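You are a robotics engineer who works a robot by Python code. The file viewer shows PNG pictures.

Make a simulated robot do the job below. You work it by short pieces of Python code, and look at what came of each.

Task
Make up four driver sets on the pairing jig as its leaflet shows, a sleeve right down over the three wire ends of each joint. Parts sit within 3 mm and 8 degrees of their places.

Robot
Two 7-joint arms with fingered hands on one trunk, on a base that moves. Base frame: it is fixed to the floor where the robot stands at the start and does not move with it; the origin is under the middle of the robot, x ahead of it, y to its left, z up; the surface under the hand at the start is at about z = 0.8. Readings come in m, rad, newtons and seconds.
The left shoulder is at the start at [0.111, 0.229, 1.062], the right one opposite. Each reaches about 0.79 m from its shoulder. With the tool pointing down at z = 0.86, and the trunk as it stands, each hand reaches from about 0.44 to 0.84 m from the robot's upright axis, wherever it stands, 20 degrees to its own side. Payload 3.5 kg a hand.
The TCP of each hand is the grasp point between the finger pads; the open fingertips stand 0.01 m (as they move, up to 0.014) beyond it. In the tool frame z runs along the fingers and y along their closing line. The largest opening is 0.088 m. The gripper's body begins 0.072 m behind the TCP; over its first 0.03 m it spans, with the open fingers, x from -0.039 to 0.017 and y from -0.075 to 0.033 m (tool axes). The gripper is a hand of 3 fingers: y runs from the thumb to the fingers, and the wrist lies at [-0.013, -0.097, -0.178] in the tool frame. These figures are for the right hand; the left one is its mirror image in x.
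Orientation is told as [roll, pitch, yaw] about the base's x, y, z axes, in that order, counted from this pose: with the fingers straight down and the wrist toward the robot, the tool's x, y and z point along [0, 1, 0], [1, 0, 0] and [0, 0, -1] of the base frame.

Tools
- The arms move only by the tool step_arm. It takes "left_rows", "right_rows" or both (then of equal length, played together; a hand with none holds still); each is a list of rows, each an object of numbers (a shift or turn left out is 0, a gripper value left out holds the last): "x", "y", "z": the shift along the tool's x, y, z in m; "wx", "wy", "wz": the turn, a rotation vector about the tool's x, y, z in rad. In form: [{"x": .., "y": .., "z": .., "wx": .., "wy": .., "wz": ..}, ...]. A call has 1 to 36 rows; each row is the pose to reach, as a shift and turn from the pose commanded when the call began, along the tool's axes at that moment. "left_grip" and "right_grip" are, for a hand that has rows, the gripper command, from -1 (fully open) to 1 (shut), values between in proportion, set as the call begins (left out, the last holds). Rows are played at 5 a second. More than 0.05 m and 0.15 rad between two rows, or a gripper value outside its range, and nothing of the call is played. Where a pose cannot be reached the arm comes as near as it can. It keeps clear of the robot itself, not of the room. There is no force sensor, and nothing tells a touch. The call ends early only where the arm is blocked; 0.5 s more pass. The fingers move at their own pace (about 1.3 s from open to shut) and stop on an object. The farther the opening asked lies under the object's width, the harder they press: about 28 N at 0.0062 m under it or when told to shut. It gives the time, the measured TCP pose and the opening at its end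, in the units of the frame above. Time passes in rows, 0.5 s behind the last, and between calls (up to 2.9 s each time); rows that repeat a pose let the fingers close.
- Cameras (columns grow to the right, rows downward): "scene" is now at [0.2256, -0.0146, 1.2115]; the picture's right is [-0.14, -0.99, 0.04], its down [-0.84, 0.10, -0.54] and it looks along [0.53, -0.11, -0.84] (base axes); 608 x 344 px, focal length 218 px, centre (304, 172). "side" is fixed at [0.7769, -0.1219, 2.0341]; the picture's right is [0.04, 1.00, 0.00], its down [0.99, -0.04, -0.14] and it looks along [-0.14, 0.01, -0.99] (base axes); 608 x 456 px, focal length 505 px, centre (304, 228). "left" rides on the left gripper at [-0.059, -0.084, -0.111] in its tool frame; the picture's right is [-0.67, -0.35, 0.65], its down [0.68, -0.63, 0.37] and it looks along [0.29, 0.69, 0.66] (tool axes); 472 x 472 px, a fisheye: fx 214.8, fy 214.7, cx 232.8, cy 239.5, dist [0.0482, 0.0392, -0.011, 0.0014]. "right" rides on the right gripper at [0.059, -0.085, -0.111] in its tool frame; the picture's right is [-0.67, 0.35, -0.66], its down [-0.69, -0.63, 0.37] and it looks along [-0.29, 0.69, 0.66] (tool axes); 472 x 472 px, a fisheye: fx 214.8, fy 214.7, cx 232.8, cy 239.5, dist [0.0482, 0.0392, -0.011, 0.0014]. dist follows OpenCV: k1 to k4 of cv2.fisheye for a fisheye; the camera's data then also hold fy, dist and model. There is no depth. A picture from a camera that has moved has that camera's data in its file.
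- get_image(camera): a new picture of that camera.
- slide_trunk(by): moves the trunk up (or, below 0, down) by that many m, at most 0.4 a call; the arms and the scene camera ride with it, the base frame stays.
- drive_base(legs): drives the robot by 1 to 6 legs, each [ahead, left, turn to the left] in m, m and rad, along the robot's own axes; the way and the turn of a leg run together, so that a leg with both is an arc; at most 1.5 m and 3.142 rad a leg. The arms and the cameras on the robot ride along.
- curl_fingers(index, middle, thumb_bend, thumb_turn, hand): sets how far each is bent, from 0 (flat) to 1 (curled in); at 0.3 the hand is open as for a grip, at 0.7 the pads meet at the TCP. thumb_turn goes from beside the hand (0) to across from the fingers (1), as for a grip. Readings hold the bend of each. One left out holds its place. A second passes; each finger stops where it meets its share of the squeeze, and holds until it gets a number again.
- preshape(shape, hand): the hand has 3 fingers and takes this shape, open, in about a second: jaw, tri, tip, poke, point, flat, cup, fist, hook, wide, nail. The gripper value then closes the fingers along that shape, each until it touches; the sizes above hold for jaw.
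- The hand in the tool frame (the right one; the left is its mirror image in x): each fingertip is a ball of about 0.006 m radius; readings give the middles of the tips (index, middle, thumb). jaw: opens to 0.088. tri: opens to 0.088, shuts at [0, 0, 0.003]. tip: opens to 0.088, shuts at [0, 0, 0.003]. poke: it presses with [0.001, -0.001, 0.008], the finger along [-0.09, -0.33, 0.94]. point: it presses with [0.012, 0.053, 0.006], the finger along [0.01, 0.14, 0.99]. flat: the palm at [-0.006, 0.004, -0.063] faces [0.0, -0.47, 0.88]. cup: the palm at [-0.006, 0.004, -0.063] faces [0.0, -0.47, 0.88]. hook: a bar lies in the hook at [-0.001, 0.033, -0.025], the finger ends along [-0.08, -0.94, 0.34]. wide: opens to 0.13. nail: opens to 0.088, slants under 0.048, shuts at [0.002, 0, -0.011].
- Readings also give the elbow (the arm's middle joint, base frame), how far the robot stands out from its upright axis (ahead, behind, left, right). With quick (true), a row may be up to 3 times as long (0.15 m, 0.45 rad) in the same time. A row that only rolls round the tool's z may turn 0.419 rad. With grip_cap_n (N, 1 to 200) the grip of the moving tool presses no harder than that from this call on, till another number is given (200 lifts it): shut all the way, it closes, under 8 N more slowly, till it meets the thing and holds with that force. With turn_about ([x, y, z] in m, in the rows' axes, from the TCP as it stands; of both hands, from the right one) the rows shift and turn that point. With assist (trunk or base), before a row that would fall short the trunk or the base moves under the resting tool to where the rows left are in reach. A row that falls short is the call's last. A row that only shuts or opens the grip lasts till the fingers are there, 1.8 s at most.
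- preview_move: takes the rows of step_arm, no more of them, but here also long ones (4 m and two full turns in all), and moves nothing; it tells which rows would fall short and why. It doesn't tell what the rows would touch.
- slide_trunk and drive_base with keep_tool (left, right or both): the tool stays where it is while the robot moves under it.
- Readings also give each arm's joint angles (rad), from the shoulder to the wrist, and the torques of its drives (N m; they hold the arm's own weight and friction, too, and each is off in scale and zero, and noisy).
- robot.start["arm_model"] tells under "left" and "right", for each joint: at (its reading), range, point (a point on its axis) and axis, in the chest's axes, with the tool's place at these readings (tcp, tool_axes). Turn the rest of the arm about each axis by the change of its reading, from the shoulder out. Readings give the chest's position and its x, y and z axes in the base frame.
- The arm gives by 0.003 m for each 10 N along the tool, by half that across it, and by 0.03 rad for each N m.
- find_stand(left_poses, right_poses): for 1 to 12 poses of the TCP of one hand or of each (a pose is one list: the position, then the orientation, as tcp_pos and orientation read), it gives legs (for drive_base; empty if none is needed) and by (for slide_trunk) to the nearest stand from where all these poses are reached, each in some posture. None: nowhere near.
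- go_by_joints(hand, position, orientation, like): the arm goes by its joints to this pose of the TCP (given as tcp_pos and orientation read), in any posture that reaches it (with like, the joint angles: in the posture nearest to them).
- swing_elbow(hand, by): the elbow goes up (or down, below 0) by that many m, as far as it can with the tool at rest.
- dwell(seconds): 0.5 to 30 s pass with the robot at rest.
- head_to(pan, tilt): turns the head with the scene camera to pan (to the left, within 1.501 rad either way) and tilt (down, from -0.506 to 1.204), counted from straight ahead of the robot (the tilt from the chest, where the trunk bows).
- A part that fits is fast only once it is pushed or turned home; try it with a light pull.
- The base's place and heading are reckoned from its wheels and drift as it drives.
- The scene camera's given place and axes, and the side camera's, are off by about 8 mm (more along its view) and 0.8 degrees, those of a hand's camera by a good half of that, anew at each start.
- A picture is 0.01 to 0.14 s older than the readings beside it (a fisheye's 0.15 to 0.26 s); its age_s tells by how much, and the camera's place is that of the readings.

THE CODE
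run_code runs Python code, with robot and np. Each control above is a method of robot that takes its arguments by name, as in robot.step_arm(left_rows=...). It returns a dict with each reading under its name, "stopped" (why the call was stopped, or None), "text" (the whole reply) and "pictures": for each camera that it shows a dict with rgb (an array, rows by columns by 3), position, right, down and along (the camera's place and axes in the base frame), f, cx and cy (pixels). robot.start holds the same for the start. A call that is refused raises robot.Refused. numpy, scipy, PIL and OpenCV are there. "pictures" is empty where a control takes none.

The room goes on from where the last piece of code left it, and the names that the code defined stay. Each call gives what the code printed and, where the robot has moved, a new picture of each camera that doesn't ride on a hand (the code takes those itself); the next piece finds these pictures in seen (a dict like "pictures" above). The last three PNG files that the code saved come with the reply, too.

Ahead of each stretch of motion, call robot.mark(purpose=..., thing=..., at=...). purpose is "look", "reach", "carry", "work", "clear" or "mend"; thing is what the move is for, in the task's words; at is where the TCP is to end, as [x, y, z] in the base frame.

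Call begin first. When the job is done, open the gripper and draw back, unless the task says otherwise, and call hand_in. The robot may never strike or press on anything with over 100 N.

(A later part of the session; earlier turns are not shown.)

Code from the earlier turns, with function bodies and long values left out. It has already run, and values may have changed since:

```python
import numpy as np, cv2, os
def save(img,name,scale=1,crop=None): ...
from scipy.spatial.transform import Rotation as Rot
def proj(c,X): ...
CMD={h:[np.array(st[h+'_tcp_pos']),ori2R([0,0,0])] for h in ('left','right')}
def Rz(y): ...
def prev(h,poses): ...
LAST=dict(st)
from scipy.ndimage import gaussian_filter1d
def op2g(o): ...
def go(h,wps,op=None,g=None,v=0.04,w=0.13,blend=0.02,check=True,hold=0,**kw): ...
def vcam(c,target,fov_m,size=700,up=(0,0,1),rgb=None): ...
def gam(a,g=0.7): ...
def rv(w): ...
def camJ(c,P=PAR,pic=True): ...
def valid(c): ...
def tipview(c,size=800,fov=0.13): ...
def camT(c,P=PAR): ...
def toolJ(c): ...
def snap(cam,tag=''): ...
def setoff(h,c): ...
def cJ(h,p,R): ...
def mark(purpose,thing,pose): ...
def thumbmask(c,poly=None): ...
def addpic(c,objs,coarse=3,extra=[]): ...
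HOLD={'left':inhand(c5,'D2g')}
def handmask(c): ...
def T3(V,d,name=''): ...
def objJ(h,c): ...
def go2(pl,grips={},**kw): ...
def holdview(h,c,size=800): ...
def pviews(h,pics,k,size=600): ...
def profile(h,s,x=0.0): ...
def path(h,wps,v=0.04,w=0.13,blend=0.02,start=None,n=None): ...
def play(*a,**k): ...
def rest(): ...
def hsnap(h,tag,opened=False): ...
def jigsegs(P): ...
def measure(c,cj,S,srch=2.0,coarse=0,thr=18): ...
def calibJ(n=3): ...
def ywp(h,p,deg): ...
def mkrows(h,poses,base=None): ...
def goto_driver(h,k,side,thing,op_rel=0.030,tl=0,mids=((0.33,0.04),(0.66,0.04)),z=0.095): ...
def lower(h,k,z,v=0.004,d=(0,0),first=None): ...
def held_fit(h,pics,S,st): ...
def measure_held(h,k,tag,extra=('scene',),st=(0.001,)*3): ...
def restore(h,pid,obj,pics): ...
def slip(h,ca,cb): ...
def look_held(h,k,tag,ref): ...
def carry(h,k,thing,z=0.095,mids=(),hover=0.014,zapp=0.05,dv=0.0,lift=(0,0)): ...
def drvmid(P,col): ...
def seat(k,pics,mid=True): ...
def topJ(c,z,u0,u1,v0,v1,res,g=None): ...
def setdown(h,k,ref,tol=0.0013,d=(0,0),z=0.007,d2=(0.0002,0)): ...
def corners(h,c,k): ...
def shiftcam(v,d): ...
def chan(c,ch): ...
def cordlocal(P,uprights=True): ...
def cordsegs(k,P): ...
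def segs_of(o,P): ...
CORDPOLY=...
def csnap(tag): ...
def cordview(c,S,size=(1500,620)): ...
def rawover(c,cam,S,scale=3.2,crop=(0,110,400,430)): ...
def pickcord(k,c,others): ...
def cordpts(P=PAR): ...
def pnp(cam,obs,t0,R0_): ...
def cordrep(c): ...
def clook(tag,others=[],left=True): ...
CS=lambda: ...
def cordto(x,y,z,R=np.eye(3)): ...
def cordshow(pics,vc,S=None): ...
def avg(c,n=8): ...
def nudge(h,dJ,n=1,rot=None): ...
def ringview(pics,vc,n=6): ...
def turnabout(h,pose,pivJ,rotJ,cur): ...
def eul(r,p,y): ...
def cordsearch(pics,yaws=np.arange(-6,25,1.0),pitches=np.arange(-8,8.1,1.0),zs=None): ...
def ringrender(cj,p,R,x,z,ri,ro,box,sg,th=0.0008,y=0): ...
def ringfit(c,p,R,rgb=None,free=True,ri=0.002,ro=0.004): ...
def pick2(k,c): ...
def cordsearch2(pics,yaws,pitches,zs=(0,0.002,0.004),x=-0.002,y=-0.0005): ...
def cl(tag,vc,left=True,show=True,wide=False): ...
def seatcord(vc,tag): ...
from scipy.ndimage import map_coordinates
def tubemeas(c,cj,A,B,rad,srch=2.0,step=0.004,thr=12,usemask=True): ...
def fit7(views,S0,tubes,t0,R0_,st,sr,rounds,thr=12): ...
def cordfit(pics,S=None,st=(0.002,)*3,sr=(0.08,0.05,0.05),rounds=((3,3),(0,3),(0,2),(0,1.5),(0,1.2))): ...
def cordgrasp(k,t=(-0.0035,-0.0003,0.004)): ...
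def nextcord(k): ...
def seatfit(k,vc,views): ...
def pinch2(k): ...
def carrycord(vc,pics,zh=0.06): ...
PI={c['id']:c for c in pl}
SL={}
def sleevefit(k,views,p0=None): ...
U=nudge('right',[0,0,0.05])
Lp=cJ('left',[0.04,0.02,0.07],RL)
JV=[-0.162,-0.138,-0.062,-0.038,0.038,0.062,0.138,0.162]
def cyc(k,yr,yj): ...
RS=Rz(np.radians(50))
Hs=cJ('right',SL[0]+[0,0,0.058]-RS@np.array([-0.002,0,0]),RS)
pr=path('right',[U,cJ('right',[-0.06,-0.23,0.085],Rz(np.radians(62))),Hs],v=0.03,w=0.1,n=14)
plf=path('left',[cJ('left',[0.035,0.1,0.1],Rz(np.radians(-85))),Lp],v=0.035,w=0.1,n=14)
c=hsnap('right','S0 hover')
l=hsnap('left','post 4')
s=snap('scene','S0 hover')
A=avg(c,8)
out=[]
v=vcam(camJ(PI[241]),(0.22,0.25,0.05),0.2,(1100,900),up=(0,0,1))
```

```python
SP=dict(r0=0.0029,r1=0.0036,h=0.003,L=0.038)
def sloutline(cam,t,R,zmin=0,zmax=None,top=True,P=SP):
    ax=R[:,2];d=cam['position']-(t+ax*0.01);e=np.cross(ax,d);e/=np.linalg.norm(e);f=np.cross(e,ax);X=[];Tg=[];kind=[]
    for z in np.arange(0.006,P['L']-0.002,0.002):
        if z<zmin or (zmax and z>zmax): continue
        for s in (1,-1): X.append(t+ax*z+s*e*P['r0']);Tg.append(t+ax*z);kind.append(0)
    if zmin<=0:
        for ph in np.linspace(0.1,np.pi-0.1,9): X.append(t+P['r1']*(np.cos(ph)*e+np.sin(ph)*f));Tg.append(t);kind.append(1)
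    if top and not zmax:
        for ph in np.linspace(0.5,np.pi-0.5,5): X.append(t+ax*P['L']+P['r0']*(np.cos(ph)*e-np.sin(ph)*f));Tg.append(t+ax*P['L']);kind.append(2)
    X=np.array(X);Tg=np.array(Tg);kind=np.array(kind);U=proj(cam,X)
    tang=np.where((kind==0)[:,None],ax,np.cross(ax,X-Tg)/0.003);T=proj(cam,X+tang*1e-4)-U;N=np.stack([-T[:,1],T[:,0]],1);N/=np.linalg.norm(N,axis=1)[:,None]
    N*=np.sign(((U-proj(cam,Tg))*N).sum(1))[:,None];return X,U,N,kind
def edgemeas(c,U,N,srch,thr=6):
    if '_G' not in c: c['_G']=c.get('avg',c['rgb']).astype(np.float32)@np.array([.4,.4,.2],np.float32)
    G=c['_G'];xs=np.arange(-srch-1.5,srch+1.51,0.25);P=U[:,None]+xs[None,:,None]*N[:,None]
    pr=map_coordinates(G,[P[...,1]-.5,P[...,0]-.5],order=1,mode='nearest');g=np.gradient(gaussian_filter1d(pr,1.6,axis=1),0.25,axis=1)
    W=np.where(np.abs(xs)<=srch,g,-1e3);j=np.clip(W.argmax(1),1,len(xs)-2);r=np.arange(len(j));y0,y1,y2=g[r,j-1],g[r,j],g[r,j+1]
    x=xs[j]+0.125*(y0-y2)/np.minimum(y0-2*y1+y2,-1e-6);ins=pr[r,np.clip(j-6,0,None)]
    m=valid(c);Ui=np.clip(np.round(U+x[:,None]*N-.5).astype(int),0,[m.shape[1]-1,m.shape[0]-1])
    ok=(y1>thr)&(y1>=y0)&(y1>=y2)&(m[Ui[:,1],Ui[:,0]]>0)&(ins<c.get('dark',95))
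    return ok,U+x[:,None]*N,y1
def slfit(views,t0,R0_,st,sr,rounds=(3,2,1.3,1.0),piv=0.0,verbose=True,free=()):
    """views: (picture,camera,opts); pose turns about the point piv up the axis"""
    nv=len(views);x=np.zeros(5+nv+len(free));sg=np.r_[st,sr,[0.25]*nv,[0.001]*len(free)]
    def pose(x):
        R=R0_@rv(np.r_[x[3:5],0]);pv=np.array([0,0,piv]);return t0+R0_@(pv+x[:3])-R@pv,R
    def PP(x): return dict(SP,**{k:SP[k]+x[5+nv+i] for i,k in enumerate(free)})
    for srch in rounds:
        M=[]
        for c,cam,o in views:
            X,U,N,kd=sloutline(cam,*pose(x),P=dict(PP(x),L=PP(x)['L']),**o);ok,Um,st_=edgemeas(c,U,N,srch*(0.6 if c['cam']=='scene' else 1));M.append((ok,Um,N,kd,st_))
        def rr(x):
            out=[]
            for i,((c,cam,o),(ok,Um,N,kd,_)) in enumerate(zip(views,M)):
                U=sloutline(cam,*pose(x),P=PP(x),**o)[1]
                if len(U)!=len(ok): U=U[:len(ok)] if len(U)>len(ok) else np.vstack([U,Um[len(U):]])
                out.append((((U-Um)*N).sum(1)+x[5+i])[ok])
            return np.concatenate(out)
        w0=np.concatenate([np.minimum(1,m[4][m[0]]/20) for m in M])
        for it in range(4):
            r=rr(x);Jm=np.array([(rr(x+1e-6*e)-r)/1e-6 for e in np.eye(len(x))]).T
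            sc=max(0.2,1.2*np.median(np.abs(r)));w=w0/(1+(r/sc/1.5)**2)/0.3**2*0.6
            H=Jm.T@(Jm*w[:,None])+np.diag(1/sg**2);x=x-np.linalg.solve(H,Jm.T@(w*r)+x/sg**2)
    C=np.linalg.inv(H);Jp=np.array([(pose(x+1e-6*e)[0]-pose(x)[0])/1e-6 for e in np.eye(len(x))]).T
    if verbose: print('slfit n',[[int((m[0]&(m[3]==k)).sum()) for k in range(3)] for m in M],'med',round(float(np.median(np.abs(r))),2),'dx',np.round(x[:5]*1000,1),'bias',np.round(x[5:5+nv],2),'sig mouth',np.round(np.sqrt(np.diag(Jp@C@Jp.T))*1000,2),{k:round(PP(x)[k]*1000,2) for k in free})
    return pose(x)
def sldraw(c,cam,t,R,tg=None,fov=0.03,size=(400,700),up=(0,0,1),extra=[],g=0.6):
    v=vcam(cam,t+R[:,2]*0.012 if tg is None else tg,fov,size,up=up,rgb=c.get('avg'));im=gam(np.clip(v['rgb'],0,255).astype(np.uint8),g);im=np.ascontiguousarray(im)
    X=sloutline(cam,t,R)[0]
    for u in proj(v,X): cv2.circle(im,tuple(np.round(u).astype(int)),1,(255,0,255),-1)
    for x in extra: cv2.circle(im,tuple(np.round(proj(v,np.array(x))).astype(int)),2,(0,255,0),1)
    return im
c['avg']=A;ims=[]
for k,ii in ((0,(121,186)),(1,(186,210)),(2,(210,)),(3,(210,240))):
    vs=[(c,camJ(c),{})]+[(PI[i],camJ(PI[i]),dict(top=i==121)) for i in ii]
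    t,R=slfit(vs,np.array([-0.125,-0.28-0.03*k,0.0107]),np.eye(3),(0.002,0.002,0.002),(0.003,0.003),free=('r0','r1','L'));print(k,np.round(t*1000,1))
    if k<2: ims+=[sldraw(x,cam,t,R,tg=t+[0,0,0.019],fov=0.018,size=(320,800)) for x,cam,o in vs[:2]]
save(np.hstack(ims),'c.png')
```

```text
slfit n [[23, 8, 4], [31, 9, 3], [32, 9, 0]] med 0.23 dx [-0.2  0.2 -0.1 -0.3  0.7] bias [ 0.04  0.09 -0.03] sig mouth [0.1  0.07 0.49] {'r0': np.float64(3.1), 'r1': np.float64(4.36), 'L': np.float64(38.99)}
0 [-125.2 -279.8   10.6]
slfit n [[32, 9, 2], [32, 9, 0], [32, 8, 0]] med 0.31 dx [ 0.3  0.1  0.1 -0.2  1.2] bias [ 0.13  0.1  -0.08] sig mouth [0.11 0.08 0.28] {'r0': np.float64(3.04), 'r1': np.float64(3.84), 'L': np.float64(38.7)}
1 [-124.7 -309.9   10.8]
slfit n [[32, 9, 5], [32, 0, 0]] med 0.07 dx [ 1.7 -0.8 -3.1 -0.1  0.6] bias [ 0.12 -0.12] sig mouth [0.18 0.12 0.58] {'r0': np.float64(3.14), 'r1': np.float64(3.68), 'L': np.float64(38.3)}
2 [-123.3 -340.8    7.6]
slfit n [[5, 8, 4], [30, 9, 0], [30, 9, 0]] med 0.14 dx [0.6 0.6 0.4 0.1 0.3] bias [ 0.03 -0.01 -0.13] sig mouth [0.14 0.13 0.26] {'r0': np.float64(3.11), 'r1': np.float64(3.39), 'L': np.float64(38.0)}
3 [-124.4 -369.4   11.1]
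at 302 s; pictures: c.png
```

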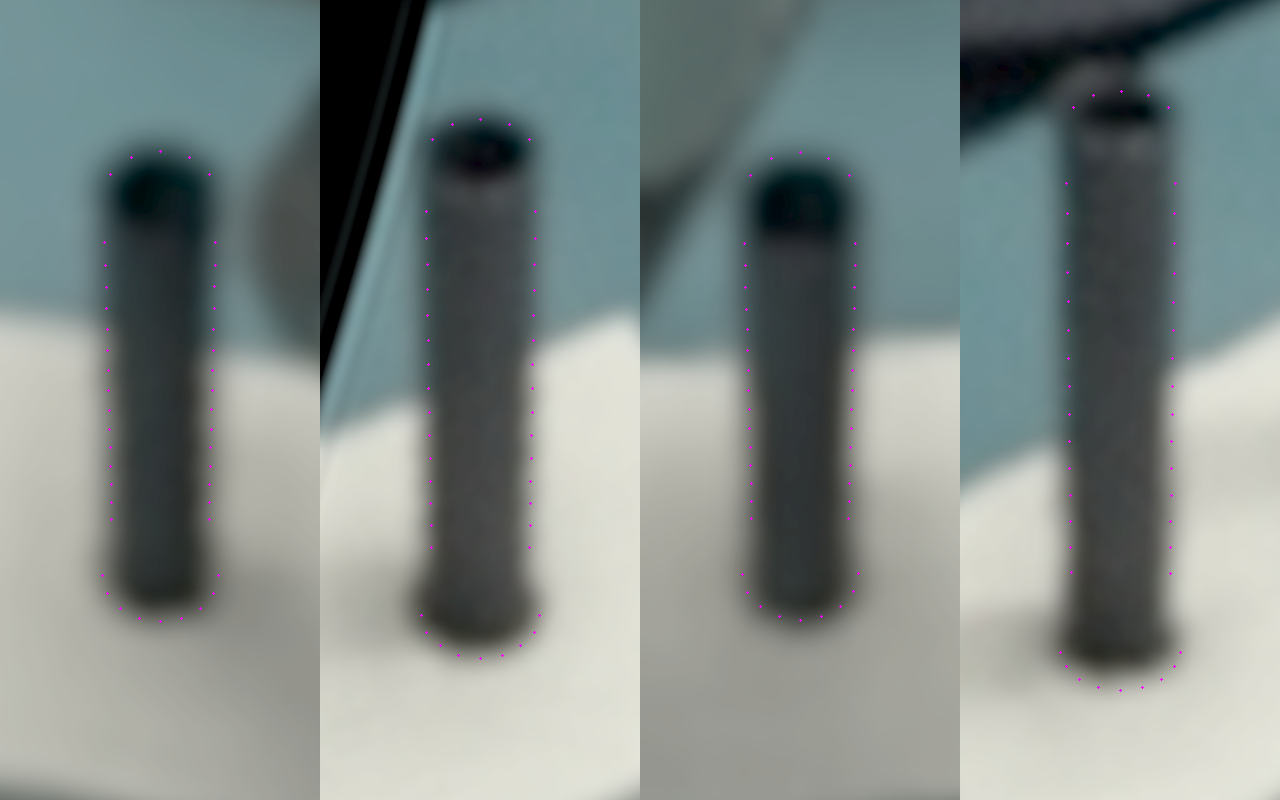

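```python
SP.update(r0=0.00308,r1=0.0038,L=0.0385)
for k in range(8): SL[k]=np.array([-0.125,-0.28-0.03*k,0.0107])
TS=np.array([-0.0021,0.0003,0.032])   # mouth of the sleeve in the tool frame at the grasp
def slgrasp(k): return SL[k]-RS@TS,RS
G=cJ('right',*slgrasp(0));mark('reach','sleeve',G)
go('right',[G],v=0.01,op=0.02)
c=csnap('S0 at');addpic(c,['jig'],2);setoff('right',c);tp,tR=toolJ(c);c['avg']=avg(c,4)
t0=tR.T@(SL[0]-tp);R0_=tR.T;print('expected',t0)
t,R=slfit([(c,camT(c),dict(zmax=0.02))],t0,R0_,(0.001,0.001,0.0003),(0.003,0.003));print(t,LAST['right_fingertips'])
save(np.hstack([sldraw(c,camT(c),t,R,tg=[0,0,0.012],fov=0.06,size=(700,800),up=(0,0,-1)),tipview(c,800,0.1)]),'c.png')
```

```text
right t 303.0 tcp [ 0.5314 -0.475   0.8528] ori [-0.002  0.002  1.092] err mm [ 0.2 -0.9  0.1] rot mrad [-1.  0.  2.] open 0.0191
267 S0 at {'jig': (145, 0.12)} [ 0.31 -0.41 -0.32  1.   -0.16  0.34]
offset mm [-0.6  1.3  0.6] mrad [-1.   0.7 -2.4]
frame diff 1.1043088
expected [-0.0033 -0.0003  0.0311]
slfit n [[0, 5, 0]] med 0.09 dx [-0.1  0.2 -0.  -0.  -0. ] bias [-0.] sig mouth [0.31 0.34 0.29] {}
[-0.0031 -0.0002  0.0311] [[0.0051, 0.0158, 0.0042], [-0.0091, 0.016, 0.0046], [-0.0005, -0.0162, 0.0027]]
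at 304 s; pictures: scene, side, c.png
```

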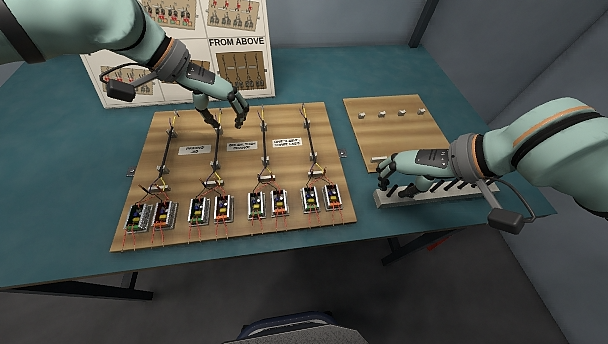

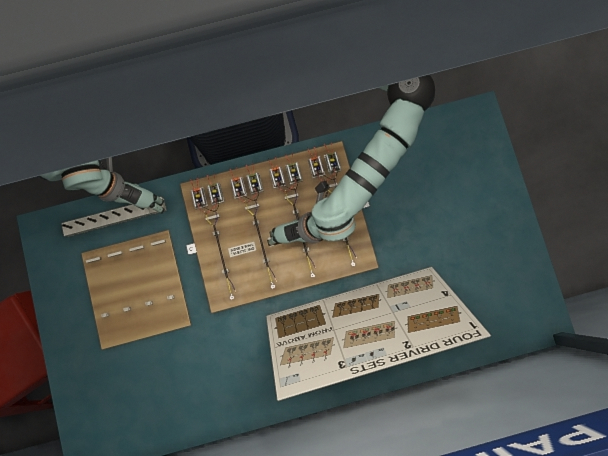

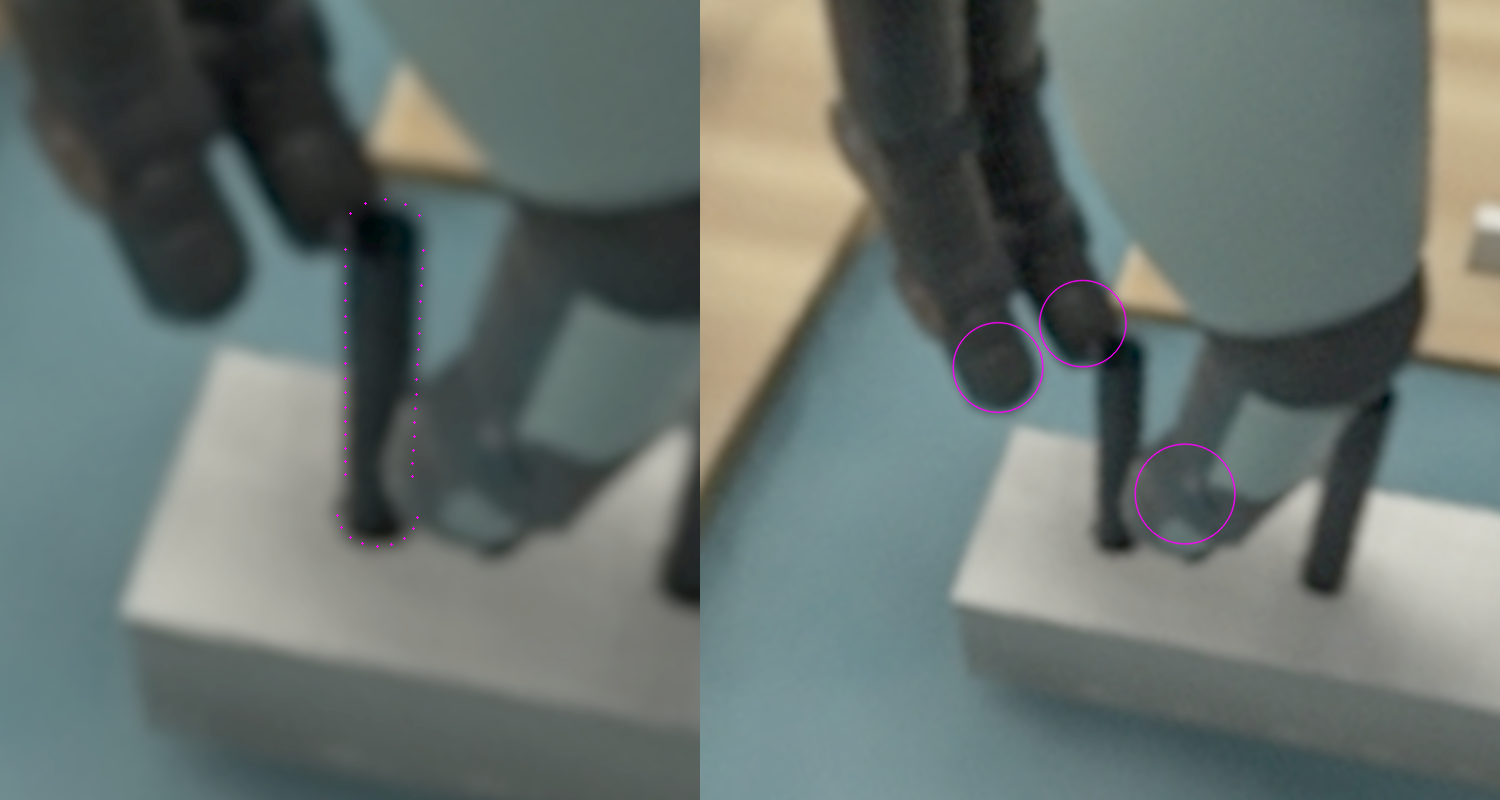

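```python
TS=np.array([-0.002,0.0008,0.035])
G=cJ('right',*slgrasp(0))
play({'right':[G,G,G]},{'right':op2g(0.001)},grip_cap_n=4);print(LAST['right_fingertips'])
def slook(tag,left=True,n=4):
    rest();c=snap('right',tag);handmask(c);thumbmask(c,CORDPOLY);addpic(c,['jig'],3);setoff('right',c)
    s=snap('scene',tag);addpic(s,['jig'],2);l=hsnap('left',tag);addpic(l,['jig'],2)
    for x in (c,l,s): x['avg']=np.mean([x['rgb'].astype(np.float32)]+[robot.get_image(camera=x['cam'])['pictures'][x['cam']]['rgb'].astype(np.float32) for i in range(n-1)],0)
    print(LAST['right_fingertips'],LAST['right_opening'],np.round(toolJ(c)[0]*1000,1));return [c,s,l]
pics=slook('S0 pinched');c=pics[0];tp,tR=toolJ(c);t0=tR.T@(SL[0]-tp);print(t0)
save(np.hstack([sldraw(c,camT(c),t0,tR.T,tg=[0,0,0.012],fov=0.05,size=(500,800),up=(0,0,-1))]+[sldraw(x,camJ(x),SL[0],np.eye(3),tg=SL[0]+[0,0,0.03],fov=0.05,size=(500,800)) for x in pics[1:]]),'c.png')
```

```text
right t 304.6 tcp [ 0.5318 -0.4776  0.8547] ori [-0.002  0.002  1.085] err mm [-0.2 -1.8 -1.9] rot mrad [-2. -2. -2.] open 0.0001
[[0.0051, 0.004, 0.004], [-0.009, 0.0045, 0.0037], [0.0006, -0.008, 0.0033]]
268 S0 pinched {'jig': (141, 0.15)} [ 0.03  0.41 -0.07  1.47  0.25  0.06]
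offset mm [-0.6  1.7  1.1] mrad [-2.1  0.7  2.9]
269 S0 pinched {'jig': (213, 0.07)} [-0.21  0.11  0.14 -0.21 -0.    0.4 ]
270 S0 pinched {'jig': (182, 0.1)} [-0.32  0.29  0.86  0.55  0.39  2.1 ]
[[0.0053, 0.0003, 0.0029], [-0.0095, 0.0064, 0.0048], [-0.0002, -0.0054, 0.0019]] 0.0001 [-127.2 -279.7   45.2]
[-0.0018  0.0012  0.0345]
at 305 s; pictures: scene, side, c.png
```

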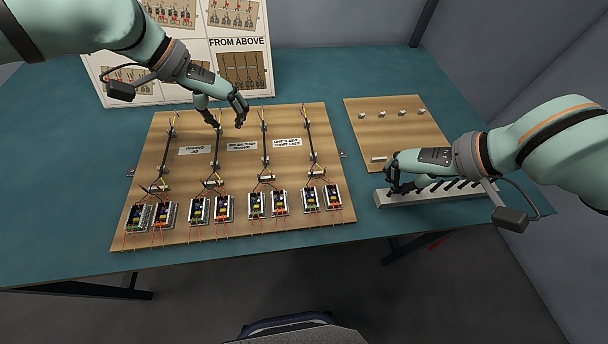

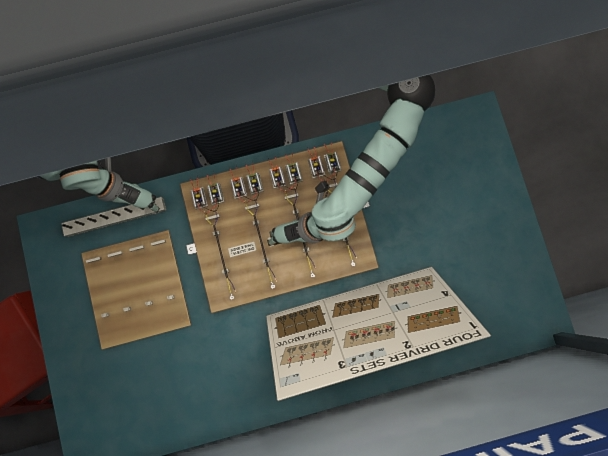

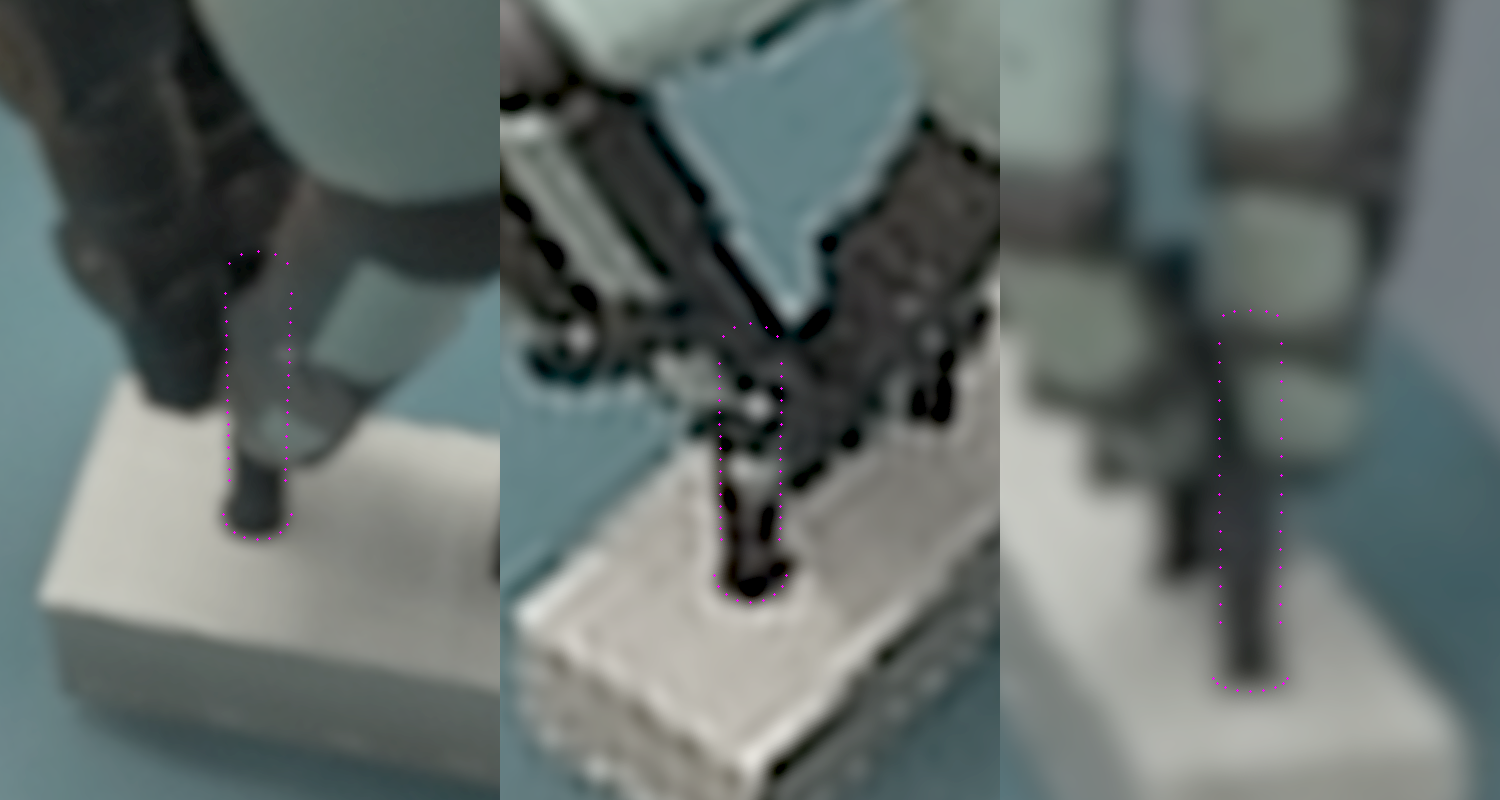

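```python
HOLD['right']=(t0,tR.T)
E=nudge('right',[0,0,0.036]);mark('carry','sleeve',cJ('right',[-0.07,JV[0],0.051],RS))
go('right',[E],v=0.007)
pics=slook('S0 lifted');c=pics[0];tp,tR=toolJ(c);p,R=objJ('right',c)
def slshow(pics,extra=[],tg=None,fov=0.04,name='c.png'):
    p,R=objJ('right',pics[0]);tg=p+[0,0,0.008] if tg is None else tg
    save(np.hstack([sldraw(x,camJ(x),p,R,tg=tg,fov=fov,size=(450,800),extra=extra) for x in pics]),name)
slshow(pics,tg=p+[0,0,-0.005],fov=0.055)
```

```text
right t 306.7 tcp [ 0.5338 -0.4797  0.8934] ori [-0.002  0.002  1.085] err mm [ 1.8 -3.9  0.8] rot mrad [-2. -2. -2.] open 0.0001
271 S0 lifted {'jig': (150, 0.12)} [-0.49 -0.03  0.61 -1.55 -0.56 -0.76]
offset mm [-1.3  1.  -0.2] mrad [1.3 1.8 3.8]
272 S0 lifted {'jig': (213, 0.07)} [-0.2   0.13  0.11 -0.16 -0.13  0.4 ]
273 S0 lifted {'jig': (182, 0.11)} [-0.35  0.21  0.94  1.31  0.35  0.86]
[[0.0053, 0.0003, 0.0029], [-0.0095, 0.0064, 0.0048], [0.0006, -0.0053, 0.0021]] 0.0001 [-126.3 -279.1   82.5]
at 307 s; pictures: scene, side, c.png
```

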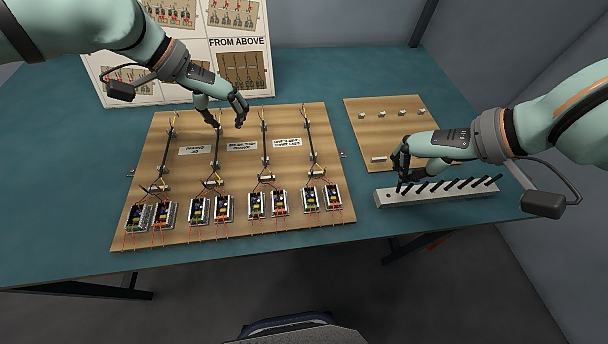

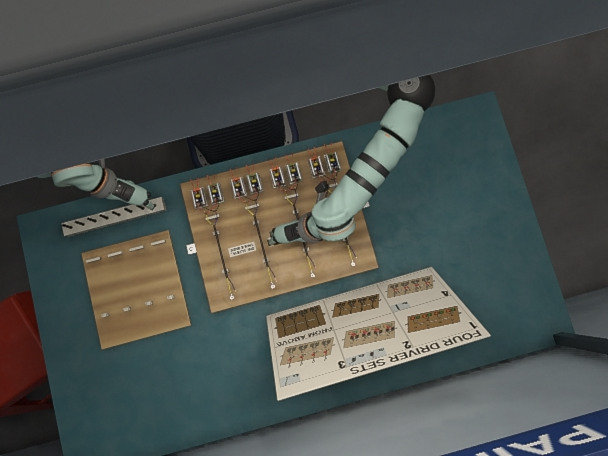

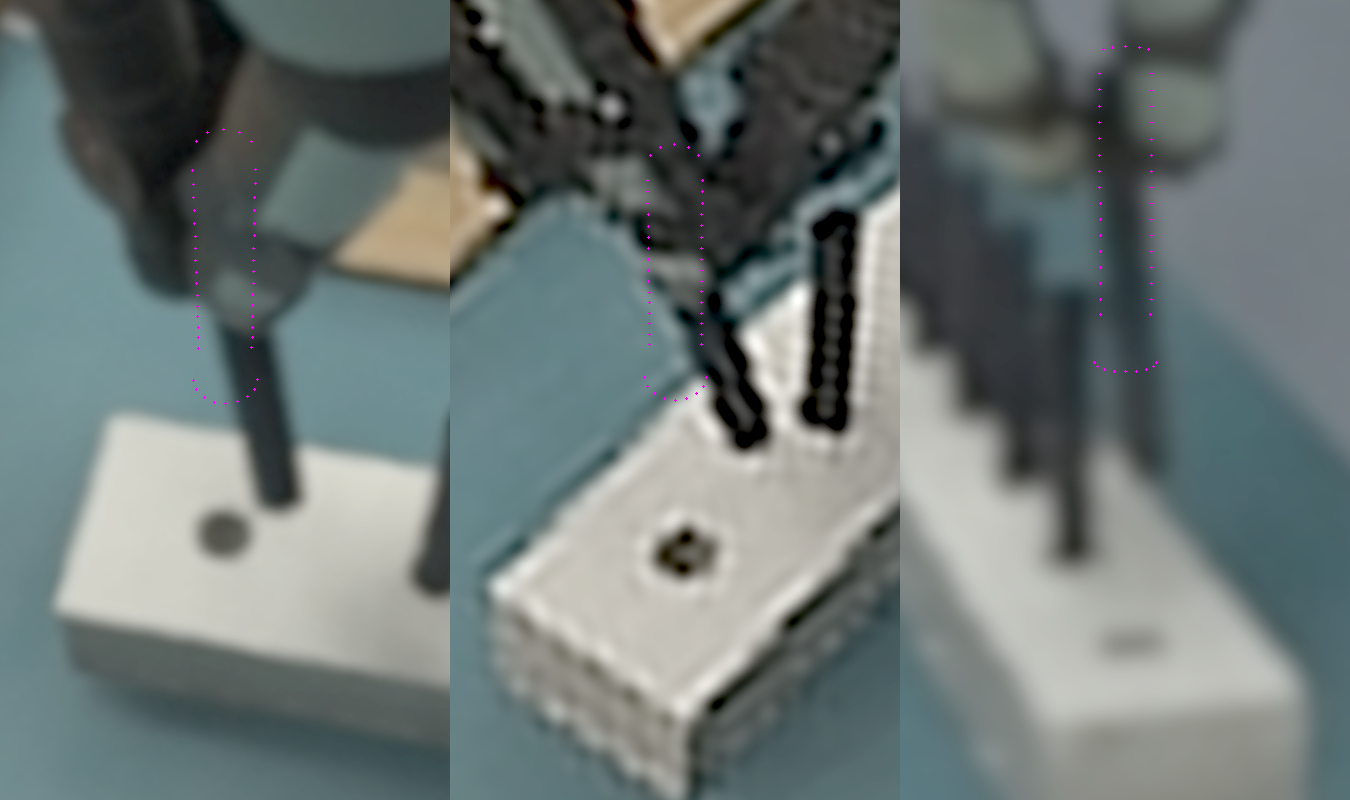

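```python
tg=p+[0,0,-0.005];V=[vcam(camJ(x),tg,0.055,(450,800),up=(0,0,1)) for x in pics]
Xb=T3(V,{0:(281,493),1:(750-450,432),2:(1148-900,470)},'mouth')
ax=np.array([-0.125,-0.279,0.079])-Xb;print(ax,np.linalg.norm(ax))
def axR(a):
    a=a/np.linalg.norm(a);e=np.cross([0,0,1],a);s=np.linalg.norm(e)
    return rv(e/s*np.arcsin(s)) if s>1e-9 else np.eye(3)
SP.update(r1=0.00308,L=0.05)
vs=[(pics[0],camJ(pics[0]),dict(zmax=0.025)),(pics[1],camJ(pics[1]),dict(zmax=0.015)),(pics[2],camJ(pics[2]),dict(zmax=0.035))]
t,R=slfit(vs,Xb,axR(ax),(0.002,)*3,(0.1,0.1),free=('r0','r1'));print(t,R[:,2])
HOLD['right']=(tR.T@(t-tp),tR.T@R);print('mouth in tool',HOLD['right'][0],'axis',HOLD['right'][1][:,2],'at z=3mm',HOLD['right'][0]+HOLD['right'][1][:,2]*(0.003-HOLD['right'][0][2])/HOLD['right'][1][2,2])
slshow(pics,tg=tg,fov=0.055)
```

```text
mouth [-129.1 -288.    30.9] [[1.3, 2.9], [-2.2, 4.3], [-3.1, -4.3]]
[0.0041 0.009  0.0481] 0.049068090736952376
slfit n [[16, 9, 0], [9, 9, 0], [28, 9, 0]] med 0.09 dx [ -0.4   0.    0.6 -17.3  58.5] bias [ 0.03  0.   -0.1 ] sig mouth [0.19 0.16 0.42] {'r0': np.float64(3.05), 'r1': np.float64(2.77)}
[-0.1294 -0.2878  0.0315] [0.141  0.1992 0.9698]
mouth in tool [-0.0032 -0.0085  0.051 ] axis [ 0.0196  0.2417 -0.9702] at z=3mm [-0.0022  0.0034  0.003 ]
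at 307 s; pictures: c.png
```

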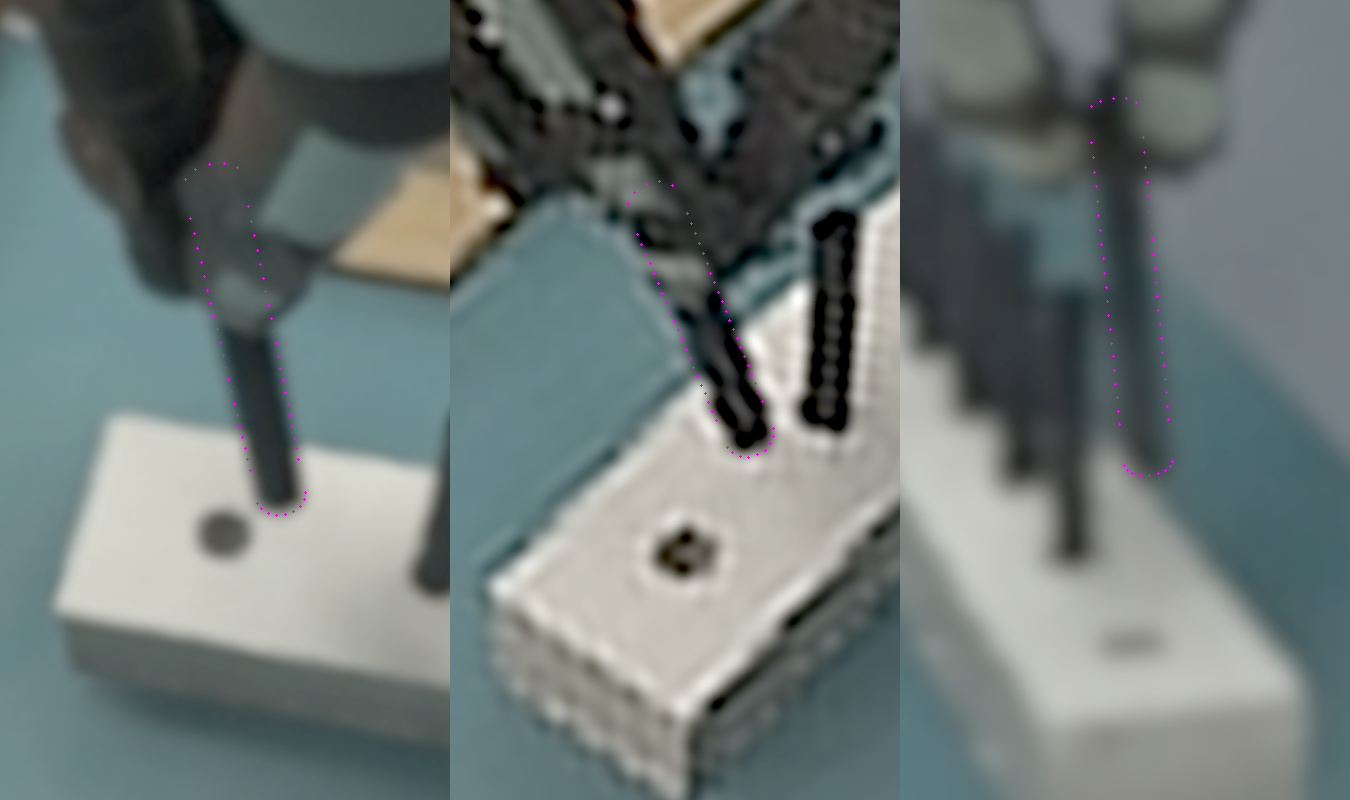

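```python
SP.update(r0=0.00305,r1=0.00295,L=0.055)
def slto(x,y,z,yaw,axis=(0,0,1)):
    t,R=HOLD['right'];R0=Rz(np.radians(yaw));a=R0@R[:,2];b=np.array(axis,float);b/=np.linalg.norm(b)
    e=np.cross(a,b);s=np.linalg.norm(e);Rt=(rv(e/s*np.arcsin(s)) if s>1e-9 else np.eye(3))@R0
    return cJ('right',np.array([x,y,z])-Rt@t,Rt)
for yw in (40,50,60):
    print(yw,prev('right',[slto(-0.11,-0.25,0.058,yw+5),slto(-0.0702,JV[0],0.058,yw),slto(-0.0702,JV[0],0.015,yw)]).split('\n')[0][:200])
```

```text
40 every row is in reach
50 every row is in reach
60 every row is in reach
at 307 s; pictures: scene, side
```

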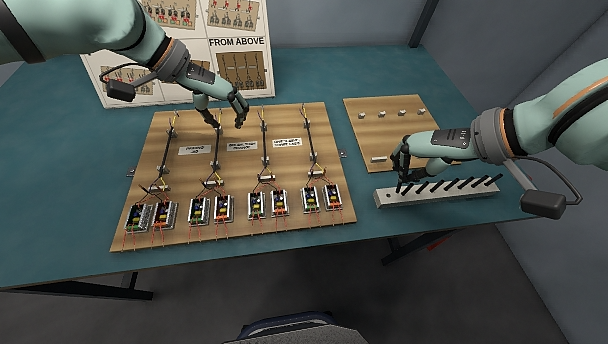

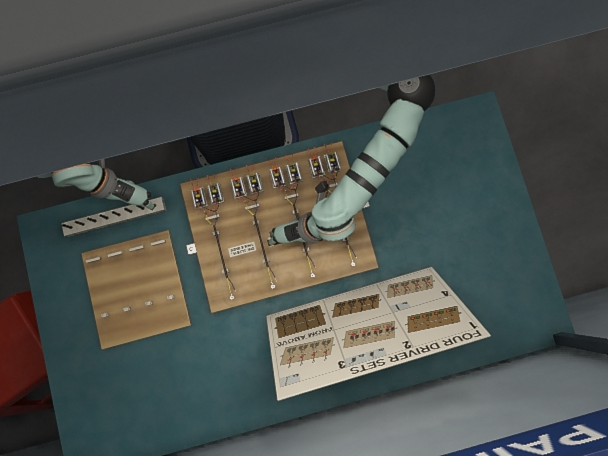

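```python
W=[slto(-0.11,-0.25,0.058,45),slto(-0.0702,JV[0],0.056,40)]
mark('carry','sleeve 1 to the first joint',W[-1])
r=go('right',W)
print(r['stopped'] if r else None)
pics=slook('s0a')
p,R=objJ('right',pics[0]);print(np.round(p*1000,1),np.round(R[:,2],3))
slshow(pics,extra=[(-0.0709,-0.1631,0.0455),(-0.0709,-0.16085,0.0455),(-0.069,-0.1619,0.0476)],fov=0.05)
```

```text
right t 309.5 tcp [ 0.5588 -0.354   0.9184] ori [ 0.023 -0.245  0.918] err mm [ 1.4 -2.8  0.7] rot mrad [ 1. -0.  2.] open 0.0001
None
274 s0a {'jig': (203, 0.13)} [-0.23 -0.03 -0.18 -0.72  1.49 -0.22]
offset mm [-1.2  2.6 -1. ] mrad [-2.1 -0.3 -2.6]
275 s0a {'jig': (206, 0.07)} [-0.27  0.08  0.17 -0.22 -0.02  0.41]
276 s0a {'jig': (183, 0.1)} [-0.4   0.22  0.95  1.33  0.22  0.84]
[[0.0038, -0.0033, 0.0016], [-0.0092, 0.0014, 0.0027], [-0.0008, -0.0026, 0.0025]] 0.0001 [ -75.1 -164.5  108.5]
[ -70.7 -163.4   56.9] [ 0.001 -0.004  1.   ]
at 311 s; pictures: scene, side, c.png
```

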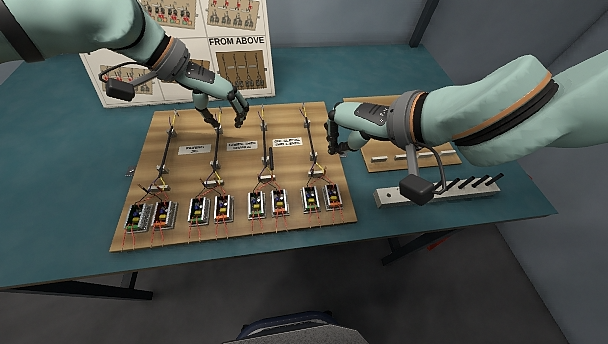

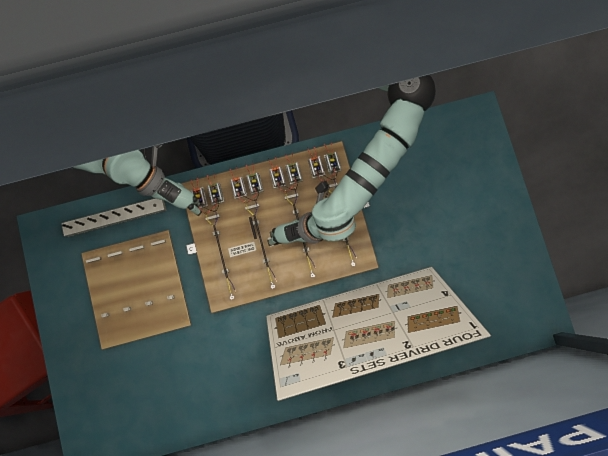

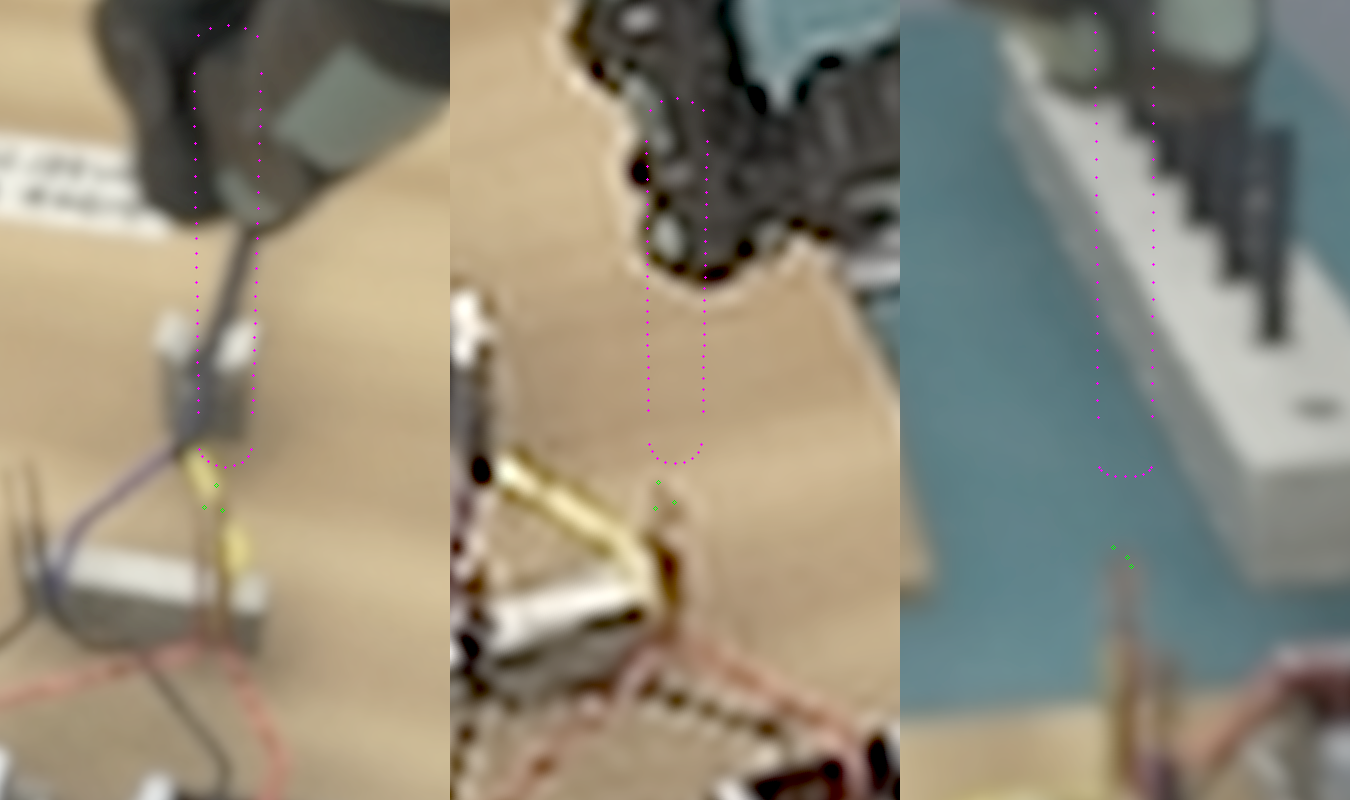

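```python
c,s,l=pics
sd=snap('side','s0a');addpic(sd,['jig'],2);sd['avg']=avg(sd,6)
tg=np.array([0.0,-0.06,0.005])
def vv(x,tg,fov,size=(600,600),up=(0,0,1),g=0.7):
    v=vcam(camJ(x),np.array(tg),fov,size,up=up,rgb=x.get('avg'));v['im']=np.ascontiguousarray(gam(np.clip(v['rgb'],0,255).astype(np.uint8),g));return v
V=[vv(c,tg,0.14),vv(s,tg,0.14),vv(l,tg,0.14),vv(sd,tg,0.14,up=(1,0,0))]
save(np.vstack([np.hstack([V[0]['im'],V[1]['im']]),np.hstack([V[2]['im'],V[3]['im']])]),'c.png')
```

```text
277 s0a {'jig': (159, 0.07)} [ 0.09  0.04  0.52 -0.18 -0.09 -0.12]
frame diff 0.79985666
at 313 s; pictures: c.png
```

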